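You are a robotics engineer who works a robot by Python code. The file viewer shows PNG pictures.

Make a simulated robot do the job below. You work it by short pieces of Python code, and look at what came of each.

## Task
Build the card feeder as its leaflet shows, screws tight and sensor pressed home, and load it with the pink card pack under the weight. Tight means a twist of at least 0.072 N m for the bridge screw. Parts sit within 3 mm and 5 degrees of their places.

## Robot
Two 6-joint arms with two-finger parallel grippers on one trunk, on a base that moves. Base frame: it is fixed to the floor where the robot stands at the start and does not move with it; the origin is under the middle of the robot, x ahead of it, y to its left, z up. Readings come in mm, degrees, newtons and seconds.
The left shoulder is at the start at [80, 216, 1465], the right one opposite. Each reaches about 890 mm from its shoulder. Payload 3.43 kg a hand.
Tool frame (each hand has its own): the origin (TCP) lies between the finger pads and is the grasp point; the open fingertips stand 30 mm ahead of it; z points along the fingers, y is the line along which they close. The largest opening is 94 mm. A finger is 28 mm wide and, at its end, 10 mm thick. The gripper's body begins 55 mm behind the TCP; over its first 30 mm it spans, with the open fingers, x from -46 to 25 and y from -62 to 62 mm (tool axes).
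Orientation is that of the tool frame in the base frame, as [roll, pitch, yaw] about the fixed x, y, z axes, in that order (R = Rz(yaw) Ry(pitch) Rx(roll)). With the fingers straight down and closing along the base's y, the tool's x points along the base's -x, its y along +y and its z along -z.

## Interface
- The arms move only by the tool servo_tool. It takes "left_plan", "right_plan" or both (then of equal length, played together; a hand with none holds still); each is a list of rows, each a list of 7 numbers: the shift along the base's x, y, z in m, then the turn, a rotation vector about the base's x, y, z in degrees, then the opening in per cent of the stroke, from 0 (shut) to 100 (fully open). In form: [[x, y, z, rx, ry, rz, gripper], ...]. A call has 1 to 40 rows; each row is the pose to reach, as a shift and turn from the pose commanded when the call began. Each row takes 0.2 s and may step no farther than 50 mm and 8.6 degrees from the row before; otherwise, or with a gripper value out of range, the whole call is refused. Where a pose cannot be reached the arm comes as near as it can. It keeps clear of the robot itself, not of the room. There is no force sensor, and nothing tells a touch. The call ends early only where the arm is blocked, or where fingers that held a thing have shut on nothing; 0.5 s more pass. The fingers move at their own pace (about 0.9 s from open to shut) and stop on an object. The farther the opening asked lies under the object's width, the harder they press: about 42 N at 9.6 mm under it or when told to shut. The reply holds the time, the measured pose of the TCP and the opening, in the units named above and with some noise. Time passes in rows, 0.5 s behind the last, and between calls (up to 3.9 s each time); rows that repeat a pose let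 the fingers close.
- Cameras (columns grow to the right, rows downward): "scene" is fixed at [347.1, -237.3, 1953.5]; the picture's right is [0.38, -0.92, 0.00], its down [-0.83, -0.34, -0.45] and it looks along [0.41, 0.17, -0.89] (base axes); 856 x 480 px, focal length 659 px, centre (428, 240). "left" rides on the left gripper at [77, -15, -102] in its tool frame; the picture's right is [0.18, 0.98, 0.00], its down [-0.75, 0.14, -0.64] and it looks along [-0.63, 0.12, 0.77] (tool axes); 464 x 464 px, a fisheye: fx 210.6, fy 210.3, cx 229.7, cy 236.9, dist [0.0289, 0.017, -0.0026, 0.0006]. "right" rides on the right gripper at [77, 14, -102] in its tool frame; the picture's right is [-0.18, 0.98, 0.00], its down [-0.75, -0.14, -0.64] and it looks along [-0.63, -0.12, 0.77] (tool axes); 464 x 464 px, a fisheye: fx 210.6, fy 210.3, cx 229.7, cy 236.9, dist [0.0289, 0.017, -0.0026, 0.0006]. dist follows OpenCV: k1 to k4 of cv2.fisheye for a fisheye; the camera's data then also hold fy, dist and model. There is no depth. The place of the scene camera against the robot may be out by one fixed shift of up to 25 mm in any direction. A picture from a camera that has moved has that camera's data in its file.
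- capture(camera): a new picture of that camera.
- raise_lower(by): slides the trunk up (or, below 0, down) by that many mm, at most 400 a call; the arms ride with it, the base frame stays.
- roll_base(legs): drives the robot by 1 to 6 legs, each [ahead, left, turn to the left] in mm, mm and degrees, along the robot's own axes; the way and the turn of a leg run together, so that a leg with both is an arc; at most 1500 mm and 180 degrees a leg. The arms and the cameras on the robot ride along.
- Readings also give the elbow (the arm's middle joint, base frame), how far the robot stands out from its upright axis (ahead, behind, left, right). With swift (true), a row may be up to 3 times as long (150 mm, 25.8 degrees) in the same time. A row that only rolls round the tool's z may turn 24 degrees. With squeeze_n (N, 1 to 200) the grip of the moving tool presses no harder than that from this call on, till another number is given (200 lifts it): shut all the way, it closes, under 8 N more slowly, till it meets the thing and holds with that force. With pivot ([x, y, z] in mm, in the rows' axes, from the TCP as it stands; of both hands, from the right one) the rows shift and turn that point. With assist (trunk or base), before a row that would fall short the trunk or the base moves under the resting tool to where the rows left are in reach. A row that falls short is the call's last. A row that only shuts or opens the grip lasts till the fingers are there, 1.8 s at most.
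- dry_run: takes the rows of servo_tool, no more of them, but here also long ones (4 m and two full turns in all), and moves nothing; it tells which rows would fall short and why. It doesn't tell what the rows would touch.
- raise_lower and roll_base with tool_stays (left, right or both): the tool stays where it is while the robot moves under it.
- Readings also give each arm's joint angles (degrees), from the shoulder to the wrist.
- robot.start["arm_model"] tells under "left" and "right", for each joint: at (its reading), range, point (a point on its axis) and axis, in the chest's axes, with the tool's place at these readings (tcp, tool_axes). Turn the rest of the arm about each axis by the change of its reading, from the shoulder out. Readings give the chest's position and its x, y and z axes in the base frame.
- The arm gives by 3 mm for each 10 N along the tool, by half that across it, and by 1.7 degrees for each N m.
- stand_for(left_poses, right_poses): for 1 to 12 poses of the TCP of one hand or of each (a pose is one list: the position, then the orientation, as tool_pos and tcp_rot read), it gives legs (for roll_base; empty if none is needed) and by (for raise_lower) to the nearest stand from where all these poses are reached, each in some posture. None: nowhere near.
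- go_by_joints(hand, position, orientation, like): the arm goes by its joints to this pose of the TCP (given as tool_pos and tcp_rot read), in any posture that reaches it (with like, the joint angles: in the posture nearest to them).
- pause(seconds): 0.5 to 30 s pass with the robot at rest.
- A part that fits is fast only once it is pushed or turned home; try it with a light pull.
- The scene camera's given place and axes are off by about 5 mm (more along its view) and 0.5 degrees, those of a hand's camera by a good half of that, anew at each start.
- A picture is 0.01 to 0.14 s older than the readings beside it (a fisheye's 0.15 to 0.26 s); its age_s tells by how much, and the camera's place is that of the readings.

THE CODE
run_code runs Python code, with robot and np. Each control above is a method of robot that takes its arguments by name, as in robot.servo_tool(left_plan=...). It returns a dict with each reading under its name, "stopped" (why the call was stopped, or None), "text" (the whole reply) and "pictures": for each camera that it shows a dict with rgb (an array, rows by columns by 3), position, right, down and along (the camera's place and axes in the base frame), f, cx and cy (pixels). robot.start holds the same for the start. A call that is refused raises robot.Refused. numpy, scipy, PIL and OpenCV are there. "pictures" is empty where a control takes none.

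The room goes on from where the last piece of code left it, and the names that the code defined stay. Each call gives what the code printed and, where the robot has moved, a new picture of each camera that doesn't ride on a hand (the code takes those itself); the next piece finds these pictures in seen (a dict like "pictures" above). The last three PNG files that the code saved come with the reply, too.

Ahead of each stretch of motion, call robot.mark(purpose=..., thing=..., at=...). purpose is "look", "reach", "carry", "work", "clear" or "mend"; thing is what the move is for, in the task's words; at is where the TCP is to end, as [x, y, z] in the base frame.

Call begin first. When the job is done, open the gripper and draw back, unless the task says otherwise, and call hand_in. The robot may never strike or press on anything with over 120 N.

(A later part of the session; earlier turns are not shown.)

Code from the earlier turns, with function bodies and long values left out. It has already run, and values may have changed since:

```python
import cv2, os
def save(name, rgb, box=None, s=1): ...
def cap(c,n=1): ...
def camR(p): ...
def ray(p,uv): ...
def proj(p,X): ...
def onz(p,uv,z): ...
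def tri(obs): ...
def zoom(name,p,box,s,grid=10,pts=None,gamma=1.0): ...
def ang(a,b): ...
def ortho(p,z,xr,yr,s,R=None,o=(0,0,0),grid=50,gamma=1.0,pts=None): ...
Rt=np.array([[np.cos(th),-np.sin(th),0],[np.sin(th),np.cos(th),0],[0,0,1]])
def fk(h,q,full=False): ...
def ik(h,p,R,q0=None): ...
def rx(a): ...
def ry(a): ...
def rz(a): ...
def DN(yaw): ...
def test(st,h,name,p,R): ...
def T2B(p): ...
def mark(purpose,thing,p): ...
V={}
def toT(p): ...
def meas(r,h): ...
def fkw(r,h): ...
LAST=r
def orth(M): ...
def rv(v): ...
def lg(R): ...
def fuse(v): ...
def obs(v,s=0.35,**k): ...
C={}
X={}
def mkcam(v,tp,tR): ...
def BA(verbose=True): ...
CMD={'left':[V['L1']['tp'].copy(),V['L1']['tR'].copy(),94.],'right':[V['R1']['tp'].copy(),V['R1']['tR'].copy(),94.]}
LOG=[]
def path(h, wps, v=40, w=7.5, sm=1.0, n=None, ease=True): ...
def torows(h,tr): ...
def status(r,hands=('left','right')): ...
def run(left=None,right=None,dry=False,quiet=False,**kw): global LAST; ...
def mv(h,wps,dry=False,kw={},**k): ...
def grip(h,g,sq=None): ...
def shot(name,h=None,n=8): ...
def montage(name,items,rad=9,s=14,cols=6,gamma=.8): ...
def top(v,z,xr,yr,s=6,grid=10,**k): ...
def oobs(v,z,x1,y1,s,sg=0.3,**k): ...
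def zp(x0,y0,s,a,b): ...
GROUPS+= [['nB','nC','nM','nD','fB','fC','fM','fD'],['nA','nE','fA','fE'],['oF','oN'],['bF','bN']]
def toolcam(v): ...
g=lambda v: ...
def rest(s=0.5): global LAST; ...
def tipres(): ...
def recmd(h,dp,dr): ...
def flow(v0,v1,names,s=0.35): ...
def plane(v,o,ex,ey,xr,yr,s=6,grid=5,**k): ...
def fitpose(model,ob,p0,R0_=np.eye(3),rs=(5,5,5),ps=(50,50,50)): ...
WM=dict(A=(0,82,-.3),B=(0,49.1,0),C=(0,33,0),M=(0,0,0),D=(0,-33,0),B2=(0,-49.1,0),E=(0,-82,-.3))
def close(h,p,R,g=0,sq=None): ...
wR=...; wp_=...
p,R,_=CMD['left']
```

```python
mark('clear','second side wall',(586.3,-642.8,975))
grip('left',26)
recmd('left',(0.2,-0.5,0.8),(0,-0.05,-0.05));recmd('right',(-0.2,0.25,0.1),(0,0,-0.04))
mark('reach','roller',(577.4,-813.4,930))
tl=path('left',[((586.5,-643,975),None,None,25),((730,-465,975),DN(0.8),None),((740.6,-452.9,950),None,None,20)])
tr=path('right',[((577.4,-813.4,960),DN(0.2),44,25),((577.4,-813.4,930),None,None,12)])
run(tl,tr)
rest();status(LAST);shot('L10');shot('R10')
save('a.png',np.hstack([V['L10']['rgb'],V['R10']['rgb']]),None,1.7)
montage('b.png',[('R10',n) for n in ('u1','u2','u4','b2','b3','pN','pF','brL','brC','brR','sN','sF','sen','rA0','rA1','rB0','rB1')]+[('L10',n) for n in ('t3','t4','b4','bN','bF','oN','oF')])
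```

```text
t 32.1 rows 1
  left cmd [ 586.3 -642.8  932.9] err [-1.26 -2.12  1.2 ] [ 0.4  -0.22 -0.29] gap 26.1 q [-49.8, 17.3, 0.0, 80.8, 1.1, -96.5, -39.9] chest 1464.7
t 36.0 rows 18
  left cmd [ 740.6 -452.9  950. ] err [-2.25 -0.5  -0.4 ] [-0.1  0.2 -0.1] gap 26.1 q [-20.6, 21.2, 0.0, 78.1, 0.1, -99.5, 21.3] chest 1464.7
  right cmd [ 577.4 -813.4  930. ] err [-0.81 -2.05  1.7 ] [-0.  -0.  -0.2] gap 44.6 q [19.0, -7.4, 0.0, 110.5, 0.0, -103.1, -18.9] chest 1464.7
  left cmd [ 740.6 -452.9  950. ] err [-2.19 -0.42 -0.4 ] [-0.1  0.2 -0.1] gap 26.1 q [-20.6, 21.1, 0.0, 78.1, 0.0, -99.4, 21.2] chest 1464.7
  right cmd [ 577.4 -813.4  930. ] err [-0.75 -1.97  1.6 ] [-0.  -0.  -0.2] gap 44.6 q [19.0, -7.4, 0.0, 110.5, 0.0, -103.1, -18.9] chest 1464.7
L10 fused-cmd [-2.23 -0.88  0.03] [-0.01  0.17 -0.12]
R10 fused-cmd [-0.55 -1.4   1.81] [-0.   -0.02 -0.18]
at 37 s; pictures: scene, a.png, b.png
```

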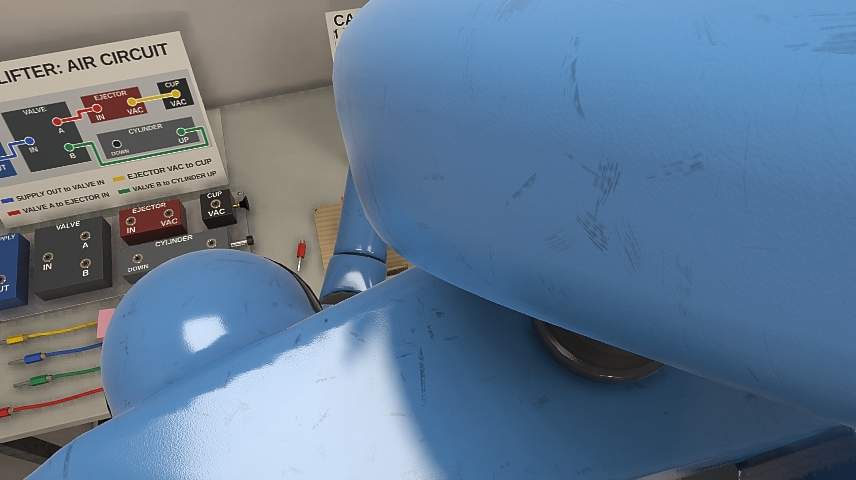

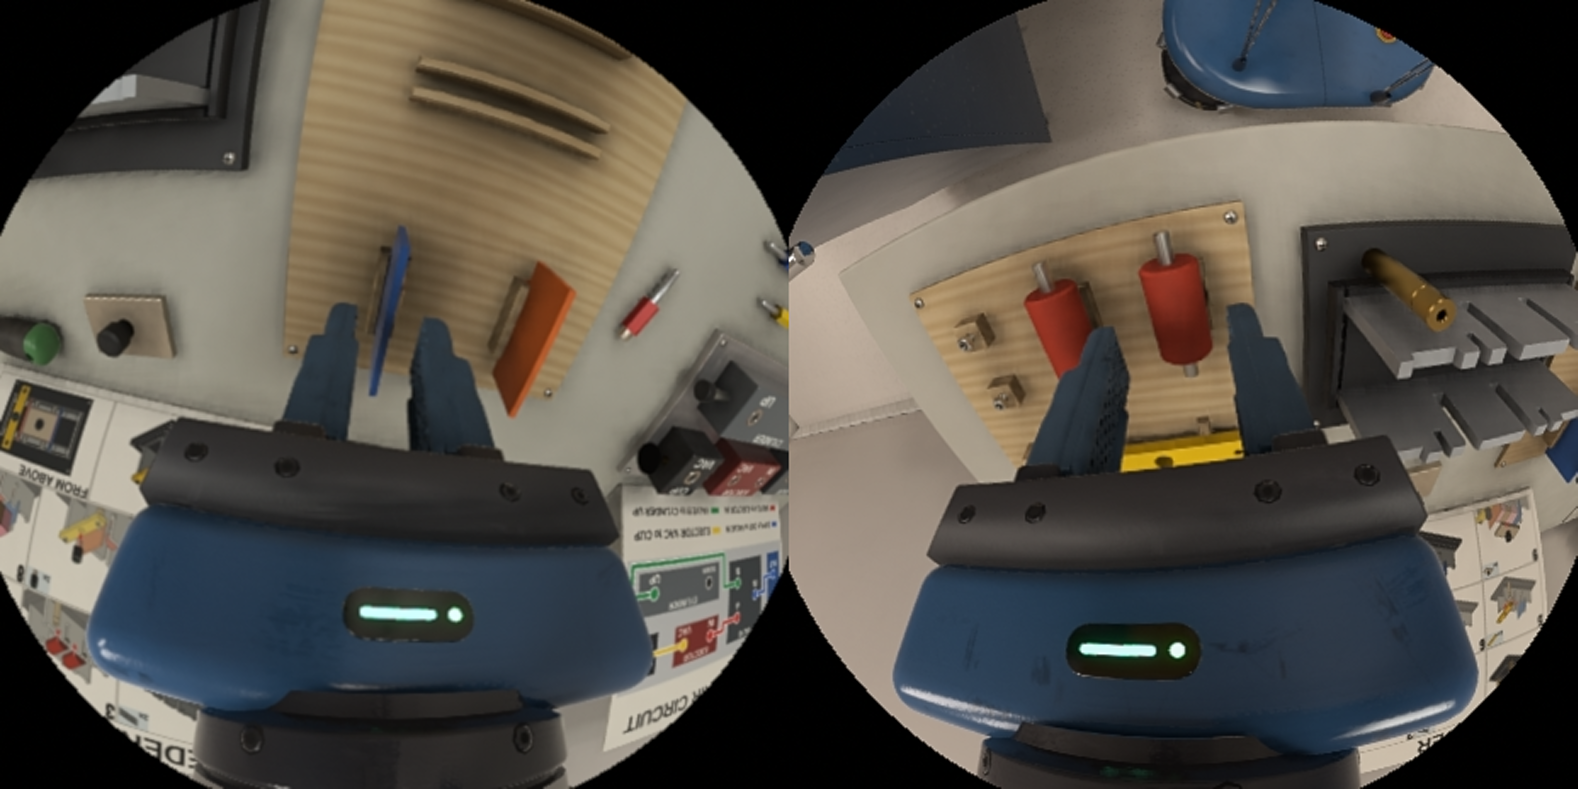

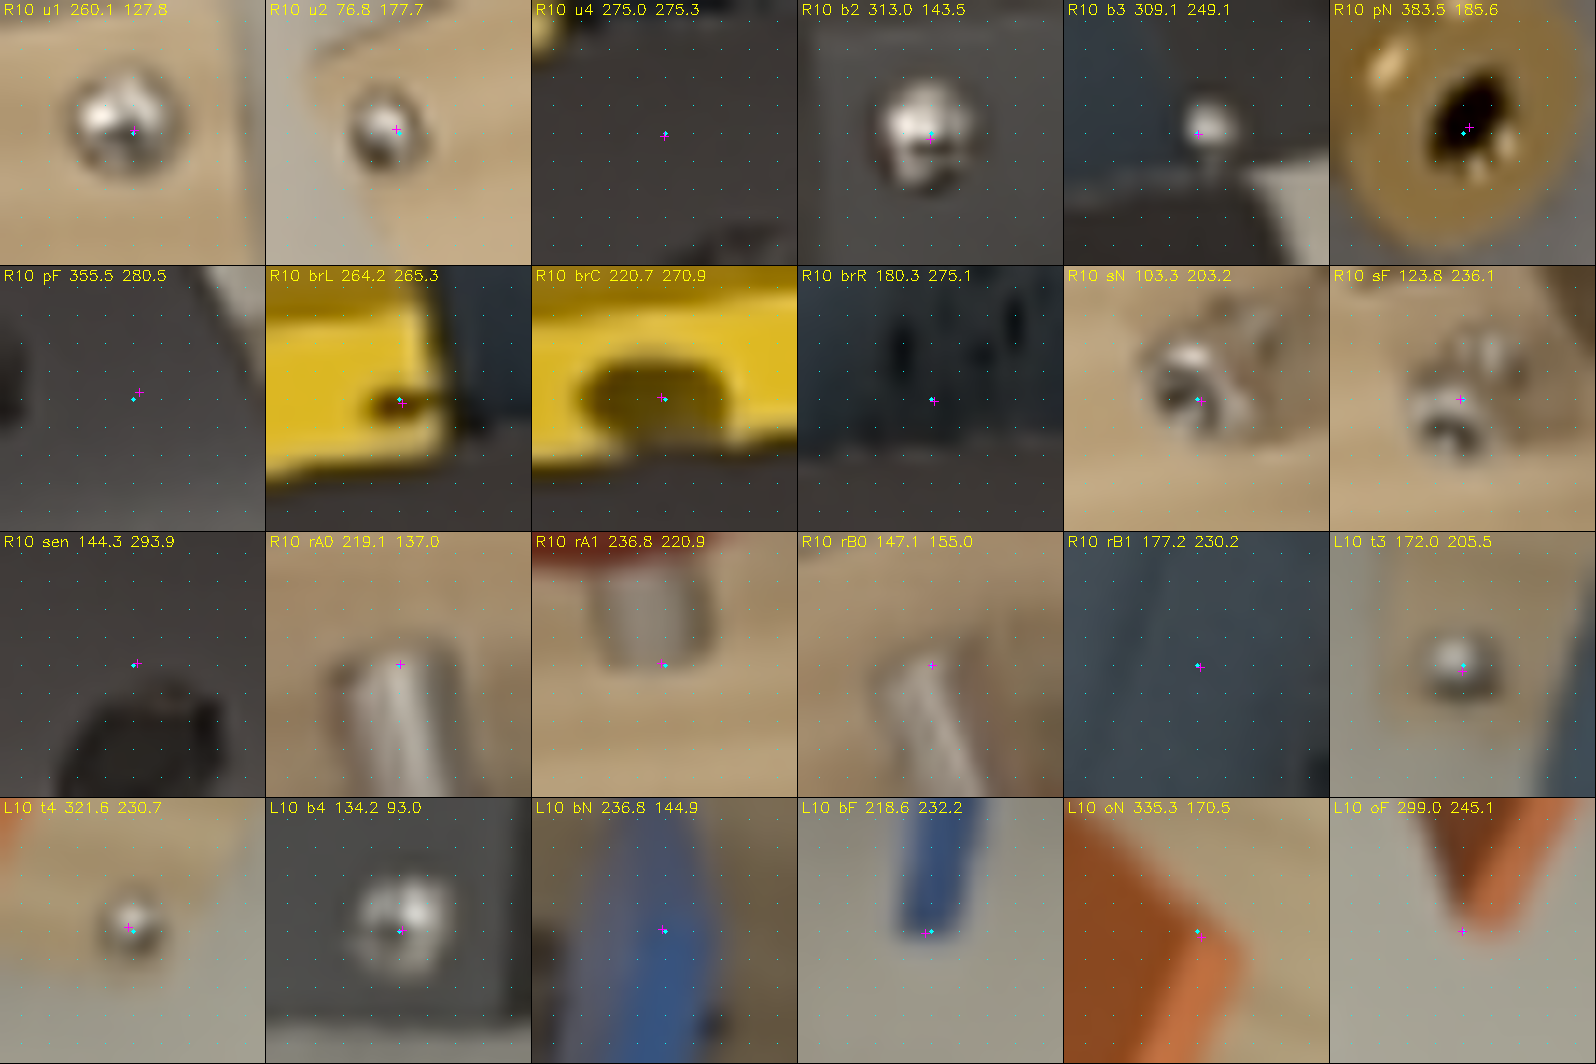

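```python
obs('R10',u1=(259.6,127.4),u2=(76.3,177.9),b2=(312.7,143.1),b3=(309.6,248.9),pN=(383.4,184.9),brL=(264,265.4),brC=(220.2,271.1),sN=(102.3,203.2),sF=(123.1,238.4))
obs('L10',t3=(171.9,205.2),t4=(322,230.8),b4=(134,92.9),bF=(218.7,232.6),oN=(336.7,170.9),oF=(300.4,245.4))
GROUPS+=[['sN','sF'],['brL','brC','brR']]
BA(False);print({n:X[n] for n in ('rA0','rA1','rB0','rB1','bF','bN','oF','oN','sN','sF','brL','brC','brR','pN','pF')})
CH=np.array([461,-281.2,1465.3])@Rt;CR=rz(0.08)
def qof(h,p,R,q0,dz=0): return ik(h,(p-CH-[0,0,dz])@CR,CR.T@R,q0)[0]
def jac(h,q):
    p,R=fk(h,q);J=[]
    for i in [0,1,3,4,5,6]:
        q2=np.array(q,float);q2[i]+=.01;a,B=fk(h,q2);J.append(np.r_[a-p,lg(B@R.T)]/.01)
    return np.array(J).T
for i,l in enumerate(LOG):
    if l[0]!='ok':continue
    for h,tr in l[1].items():
        if len(tr)<3: continue
        r=l[2];t=r['t']
        off=np.zeros(6)
        if h=='left':
            if t>9.5: off+=[-0.13,0.2,0.15,0.08,0.1,0.04]
            if t>23: off+=[1.0,0.7,-0.3,-0.32,-0.08,0.05]
            if t>33: off+=[0.2,-0.5,0.8,0,-0.05,-0.05]
        else: off+=[.1,-.05,.1,-.03,-.05,-.04]
        a,B=meas(r,h);e=np.r_[a-tr[-1][0],lg(B@tr[-1][1].T)]+off;q=r[h+'_joint angles'];J=jac(h,q)
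        dq=np.linalg.solve(J,np.r_[tr[-1][0]-tr[-3][0],lg(tr[-1][1]@tr[-3][1].T)])
        print(t,h,'e',e,'\n    eq',np.linalg.solve(J,e),'last dq',dq)
```

```text
HE L [-1.65  3.12 -2.01 -0.19 -0.12 -0.33] [0.3  0.26 0.33 0.07 0.08 0.06] 
HE R [-2.94  2.15  3.12  0.11 -0.21  0.17] [0.42 0.35 0.34 0.11 0.15 0.09] cost 67.5 317
{'rA0': array([ 537.5 , -813.29,  870.12]), 'rA1': array([ 617.13, -813.61,  870.07]), 'rB0': array([ 537.84, -873.05,  870.12]), 'rB1': array([ 617.06, -873.15,  870.08]), 'bF': array([ 780.35, -452.3 ,  906.34]), 'bN': array([ 700.66, -453.33,  906.33]), 'oF': array([ 780.17, -372.54,  906.64]), 'oN': array([ 699.95, -373.12,  906.68]), 'sN': array([ 567.62, -933.06,  875.22]), 'sF': array([ 611.86, -932.65,  875.24]), 'brL': array([ 681.75, -793.06,  872.21]), 'brC': array([ 681.9 , -843.22,  872.21]), 'brR': array([ 682.15, -893.1 ,  872.21]), 'pN': array([ 566.63, -709.43,  923.18]), 'pF': array([ 665.98, -708.74,  923.24])}
6.9 left e [-0.24 -0.2  -0.9   0.16  0.11 -0.1 ] 
    eq [-0.1   0.02 -0.19 -0.13  0.02 -0.05] last dq [-1.11 -3.1   2.64 -0.01  0.48 -5.45]
8.5 left e [-0.8 -0.2  0.5  0.2  0.1  0. ] 
    eq [-0.19  0.02  0.07 -0.15 -0.27  0.13] last dq [-2.05 -2.96  2.41 -0.03  0.56 -4.78]
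10.4 left e [-3.34  0.8   1.15  0.18 -0.1   0.04] 
    eq [-0.27 -0.52  0.71 -0.21 -0.17  0.27] last dq [ 0.   -0.25 -3.66  0.    3.91  0.01]
14.7 left e [ 1.06  0.94 13.35 -0.02 -0.5   0.04] 
    eq [ 0.02 -0.16  2.65 -0.35 -2.12 -0.04] last dq [-0.24  0.33 -3.1   0.    2.77  0.26]
17.6 left e [ 0.76  0.76  1.35 -0.22  0.28  0.03] 
    eq [ 0.27  0.04  0.17  0.37 -0.27 -0.17] last dq [ 0.72 -1.11  1.04  1.23  1.21 -0.6 ]
22.1 left e [ 0.84  1.24  0.15 -0.22 -0.    0.04] 
    eq [ 0.35  0.01  0.01  0.21  0.05 -0.26] last dq [-0.   -0.21 -2.16 -0.    2.36 -0.01]
26.7 left e [ 0.8  -0.11  1.55 -0.04 -0.08  0.09] 
    eq [ 0.05  0.08  0.17 -0.04 -0.16  0.03] last dq [-0.25  0.23 -1.93  0.    1.7   0.26]
28.6 left e [ 0.05 -0.8   9.05  0.46 -0.17 -0.01] 
    eq [-0.24  0.31  1.15 -0.43 -1.72  0.14] last dq [-0.   -0.04 -1.16  0.    1.2   0.02]
30.8 left e [ 0.65  0.37  1.85 -0.44 -0.2  -0.2 ] 
    eq [ 0.15 -0.24  0.67  0.14  0.03 -0.33] last dq [ 0.5  -0.82  0.6   0.77  1.09 -0.41]
36.0 left e [-1.18 -0.1   0.25 -0.34  0.17 -0.06] 
    eq [ 0.1  -0.16  0.29  0.38 -0.16 -0.1 ] last dq [ 1.14  0.51 -3.37 -0.01  2.85 -0.75]
36.0 right e [-0.71 -2.1   1.8  -0.03 -0.05 -0.24] 
    eq [ 0.41  0.    0.32 -0.01 -0.27 -0.17] last dq [-0.  0.  0.  0. -0. -0.]
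at 37 s; pictures: none, as the robot has not moved
```

```python
def cyl(c,ax,r,L,n=24):
    ax=np.array(ax,float);ax/=np.linalg.norm(ax);u=np.cross(ax,[0,0,1.]) if abs(ax[2])<.9 else np.cross(ax,[1.,0,0]);u/=np.linalg.norm(u);w=np.cross(ax,u);t=np.linspace(0,2*np.pi,n+1)
    return [np.array(c)+s*ax*L/2+r*(np.outer(np.cos(t),u)+np.outer(np.sin(t),w)) for s in ((-1,1) if L else (0,))]
def over(v,box,s,curves,gamma=.7,grid=10,col=(0,255,0)):
    im=zoom(None,V[v],box,s,grid=grid,gamma=gamma)
    for c in curves:
        uv=(proj(C[v],c)-box[:2]+.5)*s-.5;cv2.polylines(im,[(uv*16).astype(np.int32)],False,col,1,cv2.LINE_AA,4)
    return im
def roller(c,ax=(1,0,0)): return cyl(c,ax,14,49)+cyl(c,ax,4,79)
cs=roller((577.3,-813.45,868.5))+roller((577.45,-873.1,868.5))
save('a.png',over('R10',(85,120,275,250),8,cs));save('b.png',over('R1',(95,40,275,160),8,cs));save('c.png',over('S0',(575,215,675,280),12,cs))
print(C['R10']['tp']-CMD['right'][0],lg(C['R10']['tR']@CMD['right'][1].T))
```

```text
[-0.22 -1.1   1.57] [ 0.02 -0.02 -0.21]
at 37 s; pictures: a.png, b.png, c.png
```

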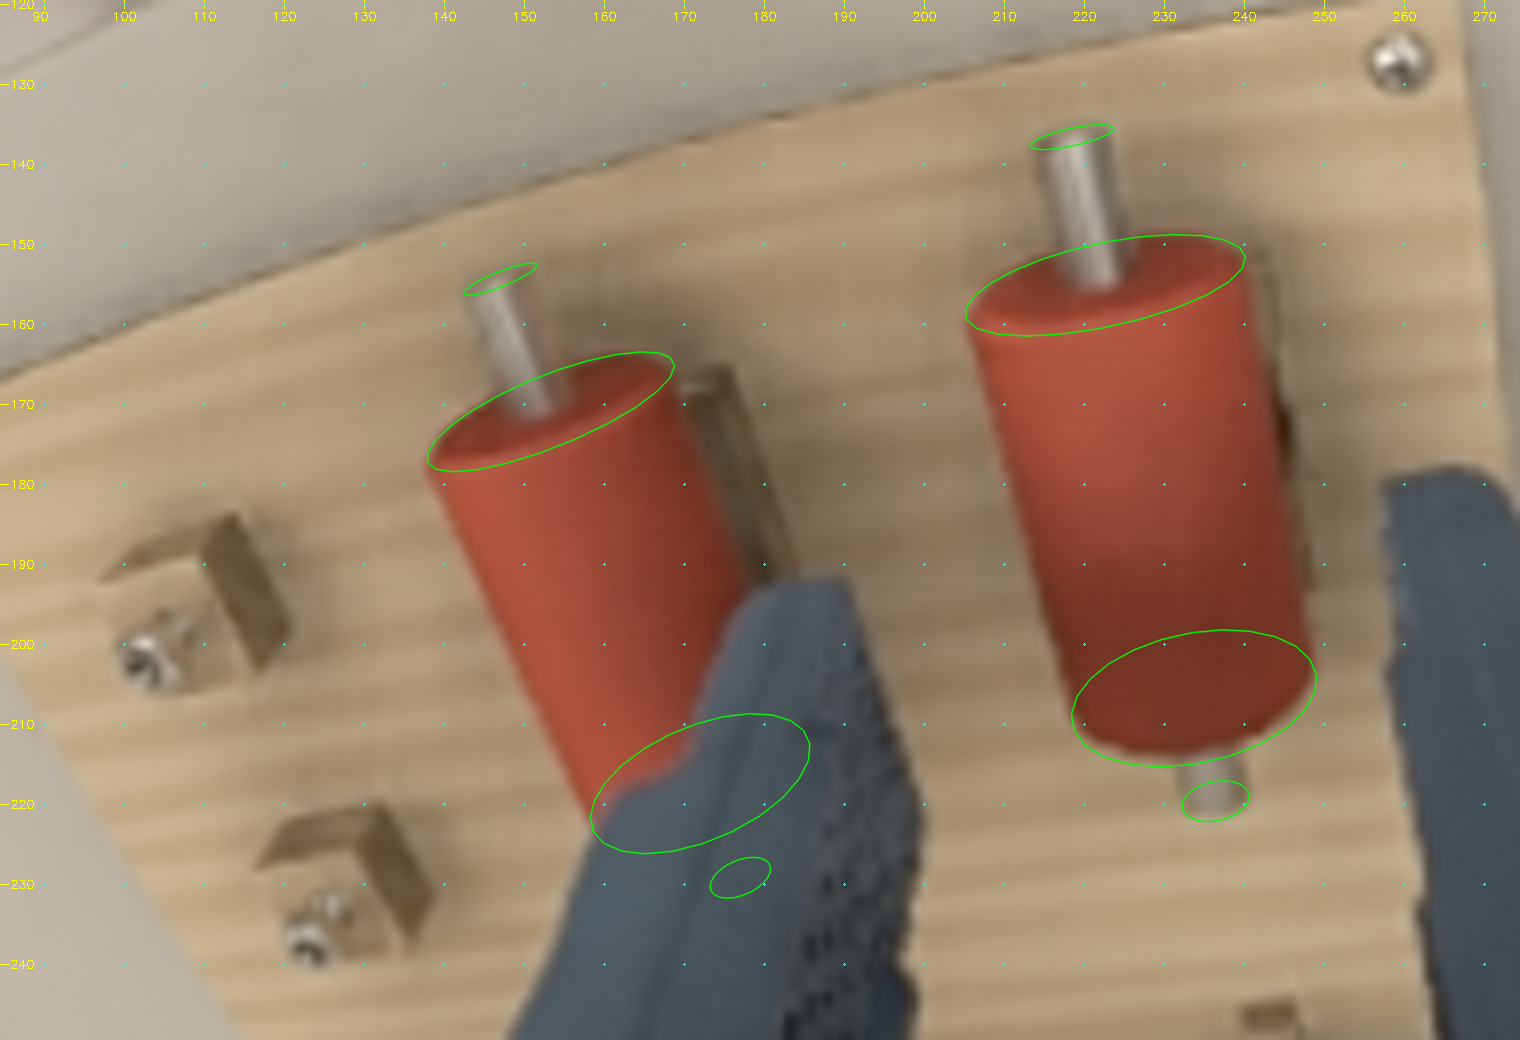

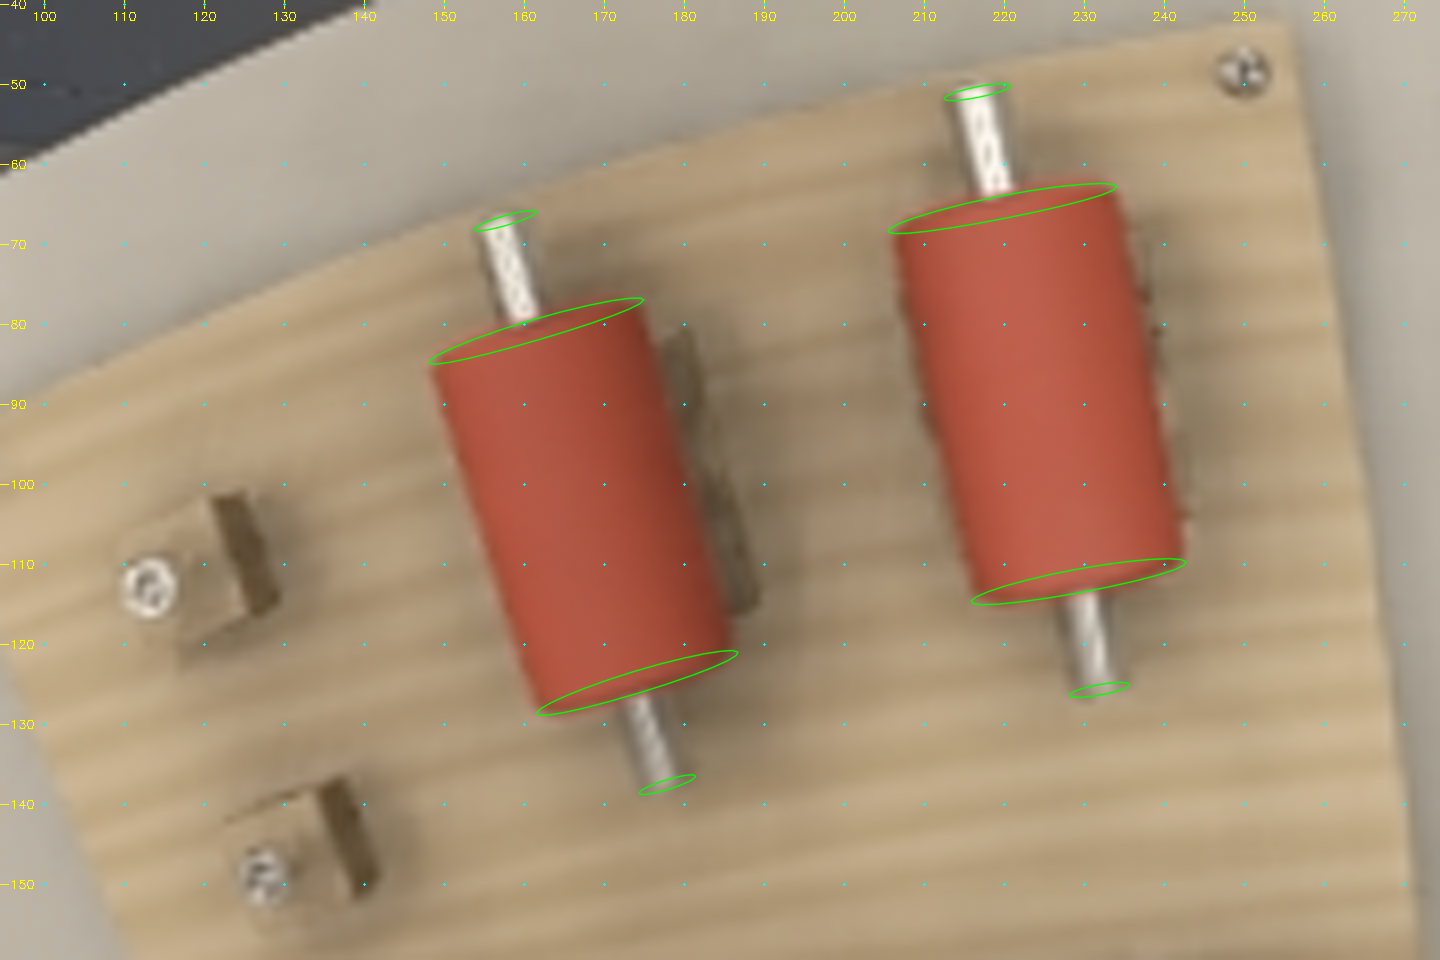

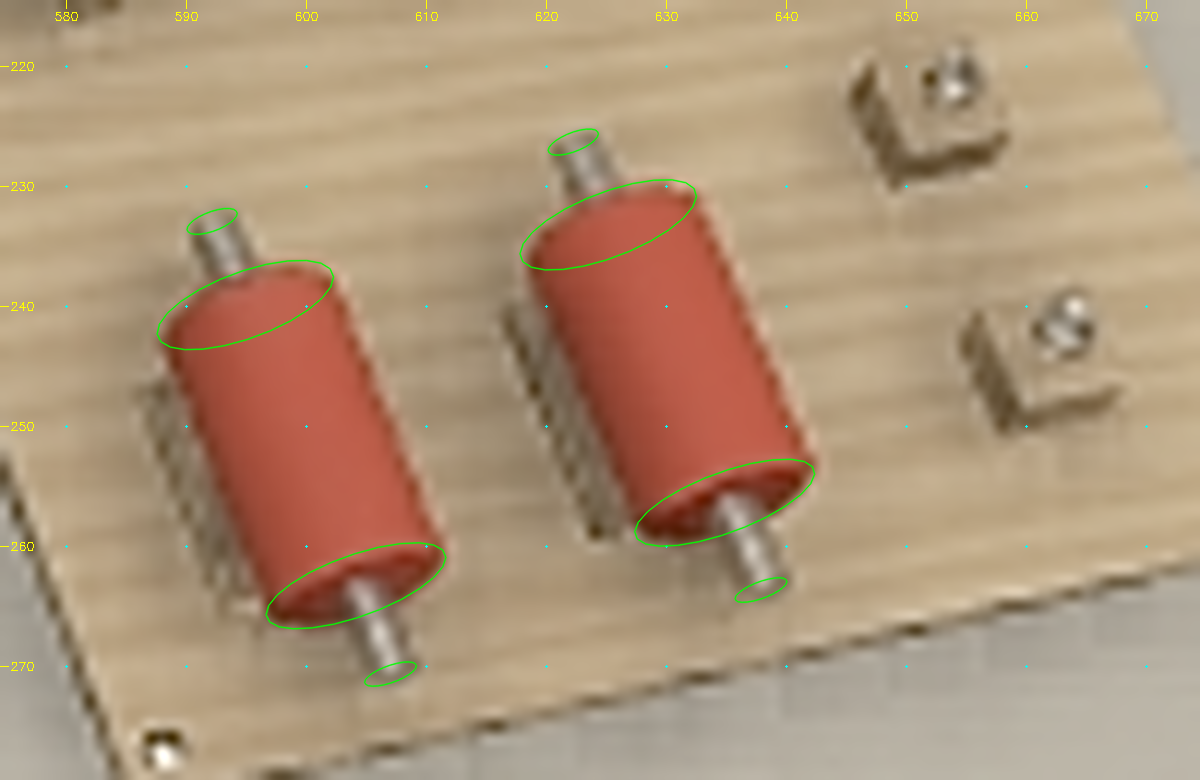

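```python
def sync(h,v=None,gain=1.0):
    if v: a,B=C[v]['tp'],C[v]['tR']
    else: a,B=meas(LAST,h)
    recmd(h,gain*(a-CMD[h][0]),gain*lg(B@CMD[h][1].T))
sync('right','R10')
mark('reach','roller',(577.2,-813.45,892.5))
mv('right',[((577.2,-813.45,892.5),DN(0),None)],v=12)
sync('right',gain=.6)
r=close('right',(577.2,-813.45,892.5),DN(0),0,20)
assert 24<r['right_finger_gap']<29.5
mark('carry','roller',(616.3,-620.2,917))
mv('right',[((577.2,-813.45,915),None,None,15),((585,-795,980),None,None),((616.3,-640,984),DN(.33),None),((616.3,-620.2,982),None,None,20),((616.3,-620.2,971),None,None,8)])
rest();status(LAST,['right']);shot('R11')
tp=C['R11']['tp']
save('a.png',over('R11',(100,60,380,250),5.5,roller(tp+[0,0,-24.5])))
montage('b.png',[('R11',n) for n in ('b1','b2','b3','b4','pN','pF','t2','u1','wB','wC','wD')])
```

```text
t 38.0 rows 6
  right cmd [ 577.2  -813.45  892.5 ] err [-0.66  0.64 -0.2 ] [-0.1  0.1  0.1] gap 44.6 q [18.8, -7.8, 0.0, 103.8, 0.0, -96.0, -18.8] chest 1464.7
t 40.3 rows 2
  right cmd [ 577.2  -813.45  892.5 ] err [ 0.96 -1.05 -0.5 ] [-0.1  0.1  0.1] gap 26.7 q [18.8, -7.6, 0.0, 103.6, 0.0, -96.1, -18.8] chest 1464.7
t 43.2 rows 12
  right cmd [ 616.3 -620.2  971. ] err [-0.09  2.28 -3.  ] [0.1  0.   0.37] gap 26.7 q [-16.0, -0.8, 0.0, 110.4, 0.2, -109.6, 15.6] chest 1464.7
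  right cmd [ 616.3 -620.2  971. ] err [-0.13  2.06 -3.  ] [0.1  0.   0.27] gap 26.7 q [-16.0, -0.8, 0.0, 110.4, 0.2, -109.6, 15.6] chest 1464.7
R11 fused-cmd [-0.01  2.37 -2.47] [ 0.15 -0.    0.23]
at 44 s; pictures: scene, a.png, b.png
```

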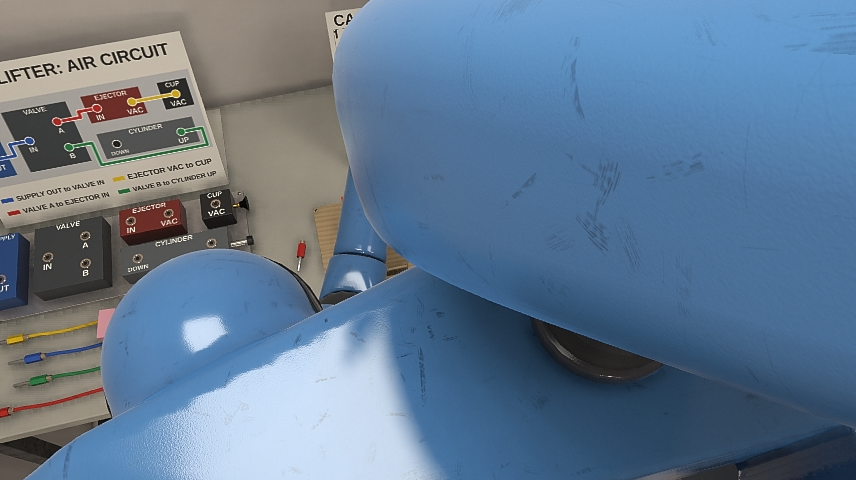

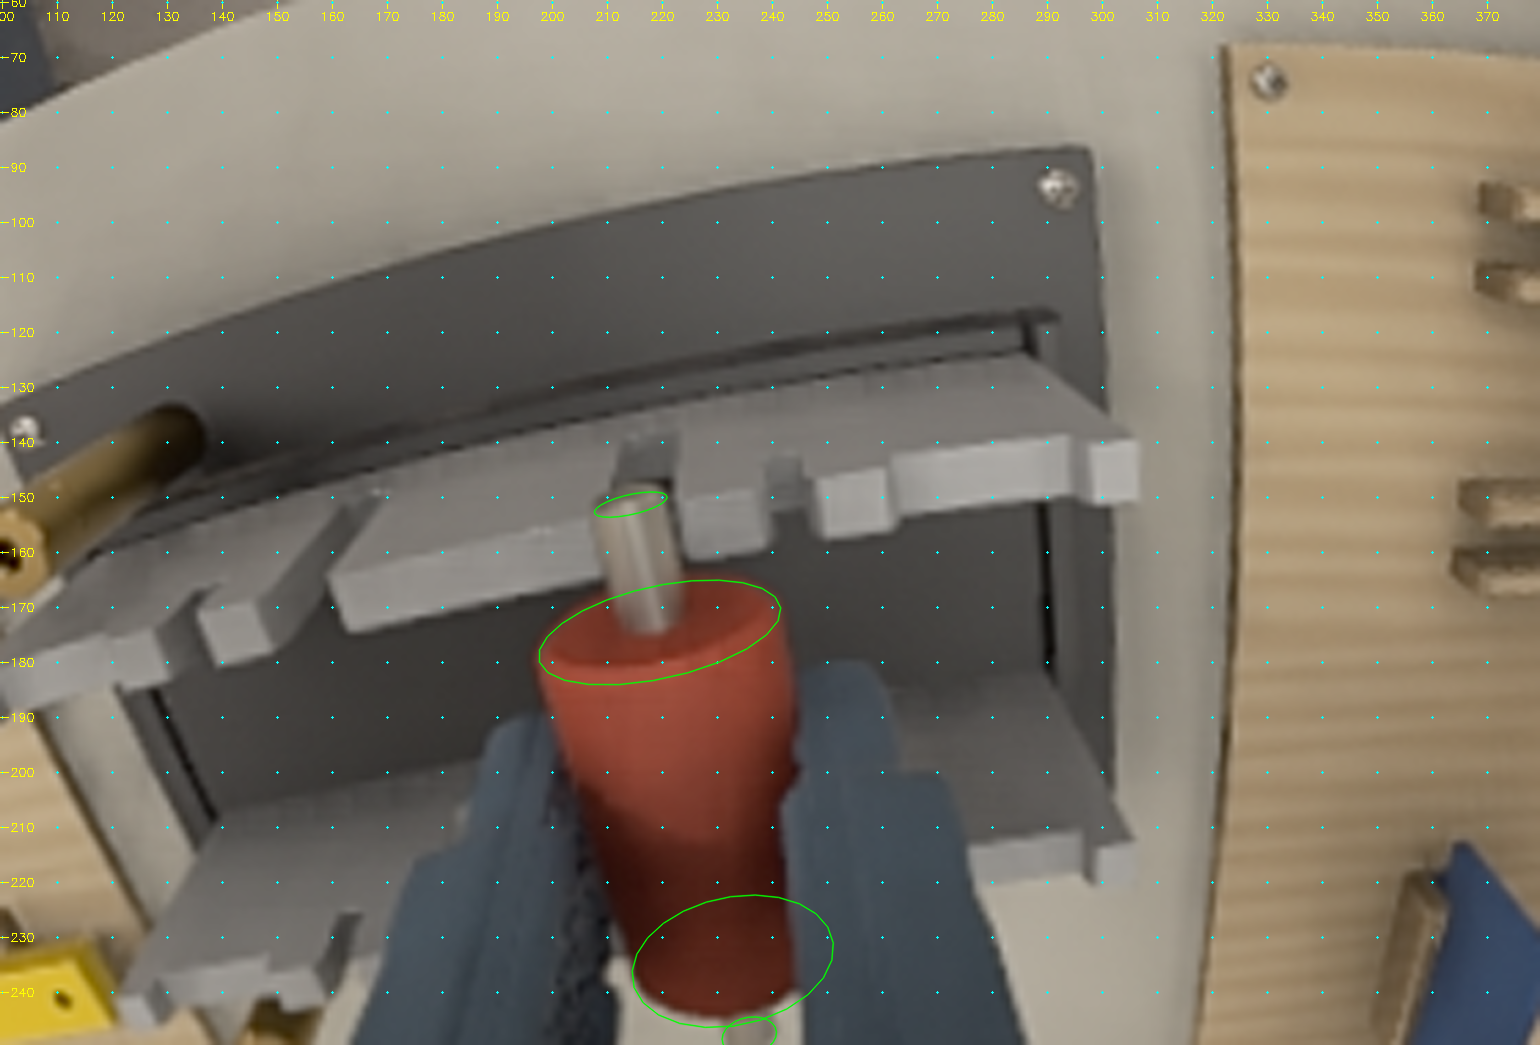

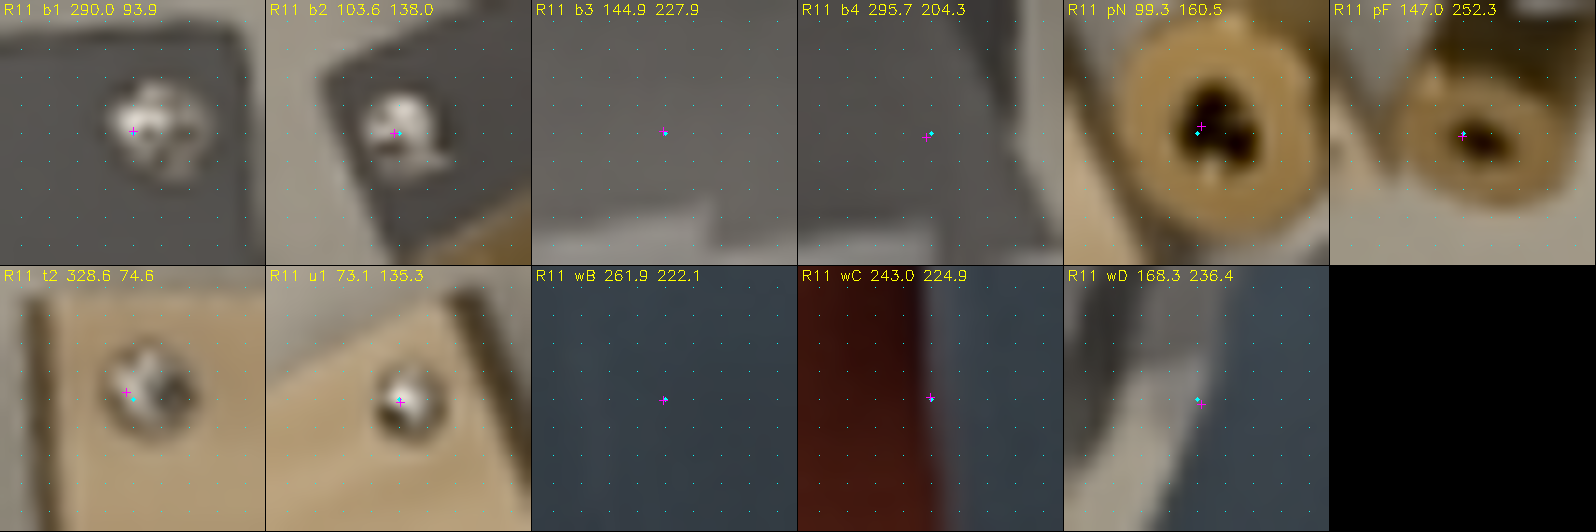

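```python
obs('R11',b1=(291.8,93.8),b2=(104.2,138.1),pN=(100.4,160.8),pF=(148.4,252.6),t2=(330.3,74.4),u1=(73.8,135.4))
obs('R11',**{n:zp(100,60,5.5,*p) for n,p in dict(vA=(1113,471),vB=(854,503),vC=(723,523),vD=(237,632)).items()})
oobs('L9',928,660,-545,7,vA=(120,513),vB=(350,512),vC=(462,512),wB=(346,89),wC=(457,89),wD=(920,87),wA=(117,89))
oobs('R9',928,750,-545,7,vD=(918,1148),vB2=(1029,1149),vE=(1259,1148),wD=(914,723),wB2=(1027,722),wE=(1256,721),wC=(452,727),wM=(686,724))
flow('R1','R9',['b2','b3','u1','u2','u4','pN','pF'])
GROUPS[-3]+=['vB','vC','vD','vB2','wB2']
for v in V:
    if V[v]['hand']!='scene' and v not in('L2','L3'): V[v]['sig']=(0.8,0.09)
BA()
print(C['R11']['tp']-CMD['right'][0],lg(C['R11']['tR']@CMD['right'][1].T))
save('a.png',top('R11',928,(570,660),(-740,-545),7,gamma=.7,grid=5))
```

```text
HE L [-1.57  3.16 -1.91 -0.17 -0.16 -0.35] [0.31 0.29 0.35 0.08 0.08 0.08] 
HE R [-2.52  2.52  3.3   0.24 -0.37  0.21] [0.42 0.33 0.35 0.1  0.15 0.09] cost 313.6 362
L0 [ 0.52 -0.35 -0.15  0.   -0.03 -0.03] rms 0.21 []
L1 [-0.4   0.53  0.46 -0.    0.03 -0.01] rms 0.17 []
L10 [ 0.22 -0.06 -0.56  0.   -0.02 -0.01] rms 0.16 []
L2 [-0.66  0.51  0.89  0.16 -0.11 -0.01] rms 0.15 []
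L3b [ 0.45 -0.1   0.37 -0.04  0.01  0.05] rms 0.22 []
L4 [ 0.18  0.37 -0.02  0.01 -0.03  0.01] rms 0.11 []
L5 [ 0.12  0.17  0.62 -0.   -0.01  0.01] rms 0.17 []
L6 [-0.04 -0.5  -0.14  0.05  0.02 -0.03] rms 0.2 []
L7 [-0.13  0.52  0.59  0.01  0.02  0.02] rms 0.19 []
L8 [-0.73  0.31 -0.62 -0.02  0.03  0.04] rms 0.24 []
L9 [-1.01  0.61 -0.06 -0.01 -0.01  0.01] rms 0.08 []
R1 [-0.29  0.11  0.46 -0.03 -0.05 -0.04] rms 0.24 []
R10 [ 0.64  0.24 -0.39  0.02  0.02 -0.05] rms 0.15 []
R11 [-0.02 -1.38 -0.7   0.01  0.01 -0.04] rms 0.12 []
R4 [ 0.11  0.2  -0.14 -0.    0.    0.01] rms 0.1 []
R5 [ 0.05 -0.3  -0.3  -0.    0.    0.02] rms 0.09 []
R7 [ 0.13 -0.44 -0.08  0.01  0.01  0.  ] rms 0.11 []
R8 [ 0.02 -0.05  0.05 -0.01 -0.01  0.01] rms 0.16 []
R9 [ 0.03 -0.23  0.52 -0.04 -0.02  0.03] rms 0.15 []
S0 [ 6.22 12.4  10.74 -0.1   0.28  0.26] rms 3.21 [('rA1', array([  8.5, -10. ])), ('rA0', array([  5. , -16.8])), ('rB1', array([ 1.8, -8.3])), ('rB0', array([ -1.9, -15. ]))]
t1 [ 537.34 -321.51  854.99] [0.49 0.46 0.54]
t2 [ 537.93 -507.15  855.01] [0.37 0.4  0.52]
t3 [ 793.37 -505.36  854.97] [0.52 0.44 0.54]
t4 [ 792.32 -319.71  854.99] [0.61 0.54 0.54]
b1 [ 555.01 -548.8   861.26] [0.33 0.33 0.52]
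b2 [ 555.92 -738.72  861.28] [0.36 0.34 0.5 ]
b3 [ 678.05 -738.35  861.24] [0.47 0.36 0.53]
b4 [ 677.12 -548.01  861.21] [0.35 0.34 0.52]
u1 [ 539.19 -780.69  855.01] [0.4  0.38 0.52]
u2 [ 539.74 -966.89  855.02] [0.57 0.72 0.54]
u4 [ 724.75 -779.82  854.99] [0.62 0.41 0.54]
pN [ 566.79 -709.58  923.1 ] [0.29 0.32 0.44]
pF [ 666.16 -708.78  923.13] [0.36 0.33 0.47]
brL [ 681.92 -793.22  872.52] [0.65 0.41 0.9 ]
brC [ 682.09 -843.37  872.52] [0.69 0.48 0.91]
brR [ 682.36 -893.29  872.52] [0.7  0.64 0.92]
sen [ 674.27 -930.06  903.58] [4.1  4.81 8.03]
sN [ 567.7  -932.95  875.73] [0.54 0.76 0.95]
sF [ 611.89 -932.64  875.75] [0.61 0.75 0.95]
oF [ 780.08 -372.5   906.83] [0.57 0.45 0.6 ]
oN [ 699.99 -373.15  906.88] [0.44 0.41 0.59]
bF [ 780.3  -452.16  906.57] [0.54 0.43 0.61]
bN [ 700.75 -453.24  906.57] [0.44 0.43 0.62]
nA [ 565.23 -332.46  922.  ] [0.47 0.44 0.7 ]
nB [ 565.35 -365.07  922.42] [0.43 0.43 0.64]
nC [ 565.56 -381.12  922.43] [0.43 0.44 0.64]
nM [ 565.69 -414.01  922.43] [0.45 0.49 0.64]
nD [ 565.83 -446.96  922.42] [0.4  0.5  0.63]
nE [ 566.11 -495.96  922.02] [0.4  0.59 0.69]
fA [ 624.94 -332.09  922.04] [0.46 0.42 0.7 ]
fB [ 624.94 -364.6   922.47] [0.43 0.41 0.64]
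fC [ 625.03 -380.56  922.44] [0.42 0.41 0.63]
fM [ 625.38 -413.73  922.45] [0.46 0.48 0.64]
fD [ 625.58 -446.65  922.45] [0.4  0.51 0.63]
fE [ 625.91 -495.69  922.03] [0.47 0.58 0.7 ]
wB [ 646.39 -593.91  927.6 ] [0.37 0.33 0.53]
wC [ 646.34 -609.69  927.82] [0.35 0.33 0.51]
wD [ 646.83 -675.92  927.82] [0.35 0.35 0.49]
wM [ 646.97 -642.41  927.46] [0.36 0.39 0.52]
rA0 [ 546.72 -811.33  927.09] [0.55 0.56 0.61]
rA1 [ 606.84 -811.78  927.1 ] [0.58 0.59 0.61]
rB0 [ 546.66 -856.62  927.1 ] [0.62 0.64 0.61]
rB1 [ 606.74 -856.41  927.13] [0.62 0.65 0.61]
vA [ 585.85 -561.51  926.46] [0.39 0.39 1.21]
vB [ 585.91 -594.51  927.18] [0.35 0.35 0.6 ]
vC [ 585.91 -610.65  927.16] [0.35 0.36 0.6 ]
vD [ 586.17 -676.38  927.34] [0.35 0.4  0.56]
[-0.04  0.99 -3.17] [0.16 0.   0.19]
at 44 s; pictures: a.png
```

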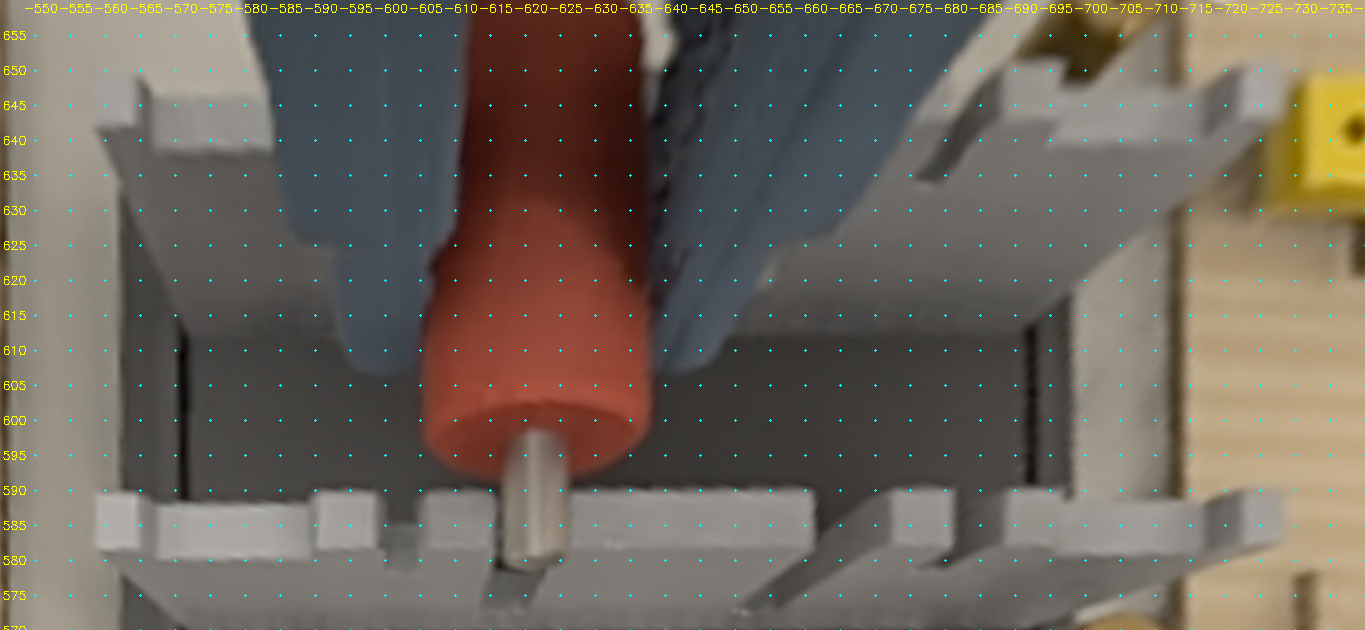

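```python
for gq in GROUPS:
    if 'rA0' in gq: del gq[4:]
    if 'wB' in gq: gq+=['vB','vC','vD','vB2','wB2']
oobs('R11',928,660,-545,7,wA=(118,102),wB2=(1030,90),wE=(1260,92),vB2=(1033,518),vE=(1261,517))
GROUPS.append(['wA','wE','vA','vE'])
BA(False)
print({n:X[n] for n in X if n[0] in 'vwrp'})
print(C['R11']['tp']-CMD['right'][0],lg(C['R11']['tR']@CMD['right'][1].T))
save('a.png',np.vstack([plane('R10',(582.1,0,0),(0,0,1),(0,1,0),(865,940),(-735,-550),7,grid=5,gamma=.6),plane('L9',(642.4,0,0),(0,0,1),(0,1,0),(865,940),(-735,-550),7,grid=5,gamma=.6)]))
```

```text
HE L [-1.6   3.12 -2.03 -0.2  -0.13 -0.32] [0.31 0.29 0.35 0.08 0.08 0.08] 
HE R [-2.75  2.06  3.2   0.07 -0.28  0.18] [0.38 0.31 0.34 0.1  0.13 0.08] cost 70.3 373
{'pN': array([ 566.74, -709.44,  923.23]), 'pF': array([ 666.12, -708.66,  923.23]), 'wB': array([ 646.13, -593.98,  928.2 ]), 'wC': array([ 646.1 , -609.75,  928.39]), 'wD': array([ 646.62, -675.96,  928.33]), 'wM': array([ 646.78, -642.47,  928.02]), 'rA0': array([ 537.64, -813.14,  870.16]), 'rA1': array([ 617.24, -813.49,  870.12]), 'rB0': array([ 537.97, -872.85,  870.16]), 'rB1': array([ 617.14, -873.  ,  870.13]), 'vA': array([ 585.6 , -561.77,  928.18]), 'vB': array([ 585.75, -594.49,  928.3 ]), 'vC': array([ 585.74, -610.51,  928.27]), 'vD': array([ 586.05, -676.3 ,  928.26]), 'wA': array([ 646.04, -561.41,  928.14]), 'vB2': array([ 585.97, -692.35,  928.34]), 'vE': array([ 586.13, -725.03,  928.19]), 'wB2': array([ 647.02, -691.9 ,  928.3 ]), 'wE': array([ 646.98, -724.69,  928.23])}
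[-0.02  1.08 -2.69] [ 0.15 -0.01  0.18]
at 44 s; pictures: a.png
```

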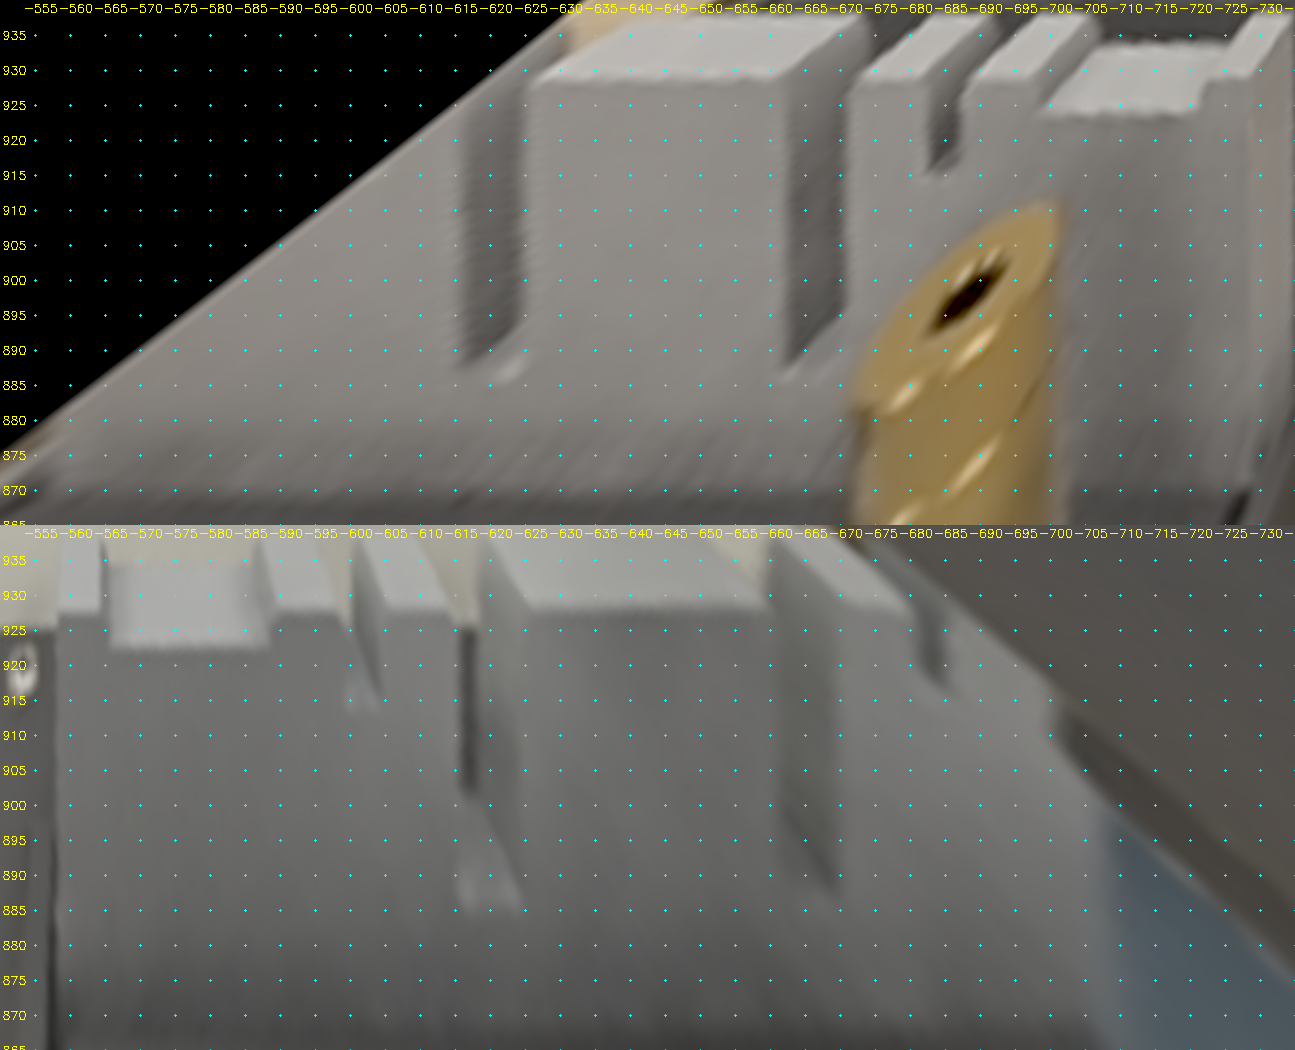

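```python
sync('right','R11')
mv('right',[((616.7,-620.3,967),DN(.42),None,3),((616.7,-620.3,950),None,None,6)],sm=.7)
e=meas(LAST,'right')[0]-CMD['right'][0]
assert e[2]<3.5
mv('right',[((616.7,-620.3,913.6),None,None,9)],sm=.7)
rest();status(LAST,['right']);shot('R12')
save('a.png',over('R12',(100,40,380,250),5.5,roller((616.1,-620.3,889.3))))
```

```text
t 45.1 rows 5
  right cmd [ 616.7 -620.3  950. ] err [ 0.86 -0.34  1.1 ] [0.   0.   0.28] gap 26.7 q [-15.7, -1.2, 0.0, 107.7, 0.1, -106.5, 15.3] chest 1464.7
t 46.5 rows 6
  right cmd [ 616.7 -620.3  913.6] err [ 1.12 -0.16  3.  ] [0.1  0.   0.18] gap 26.7 q [-15.5, -1.9, 0.0, 102.0, 0.3, -100.0, 15.2] chest 1465.7
  right cmd [ 616.7 -620.3  913.6] err [ 1.06 -0.24  2.9 ] [ 0.2   0.   -0.02] gap 26.7 q [-15.5, -1.9, 0.0, 102.0, 0.3, -100.0, 15.2] chest 1465.7
R12 fused-cmd [0.73 0.52 1.75] [0.22 0.03 0.03]
at 47 s; pictures: scene, a.png
```

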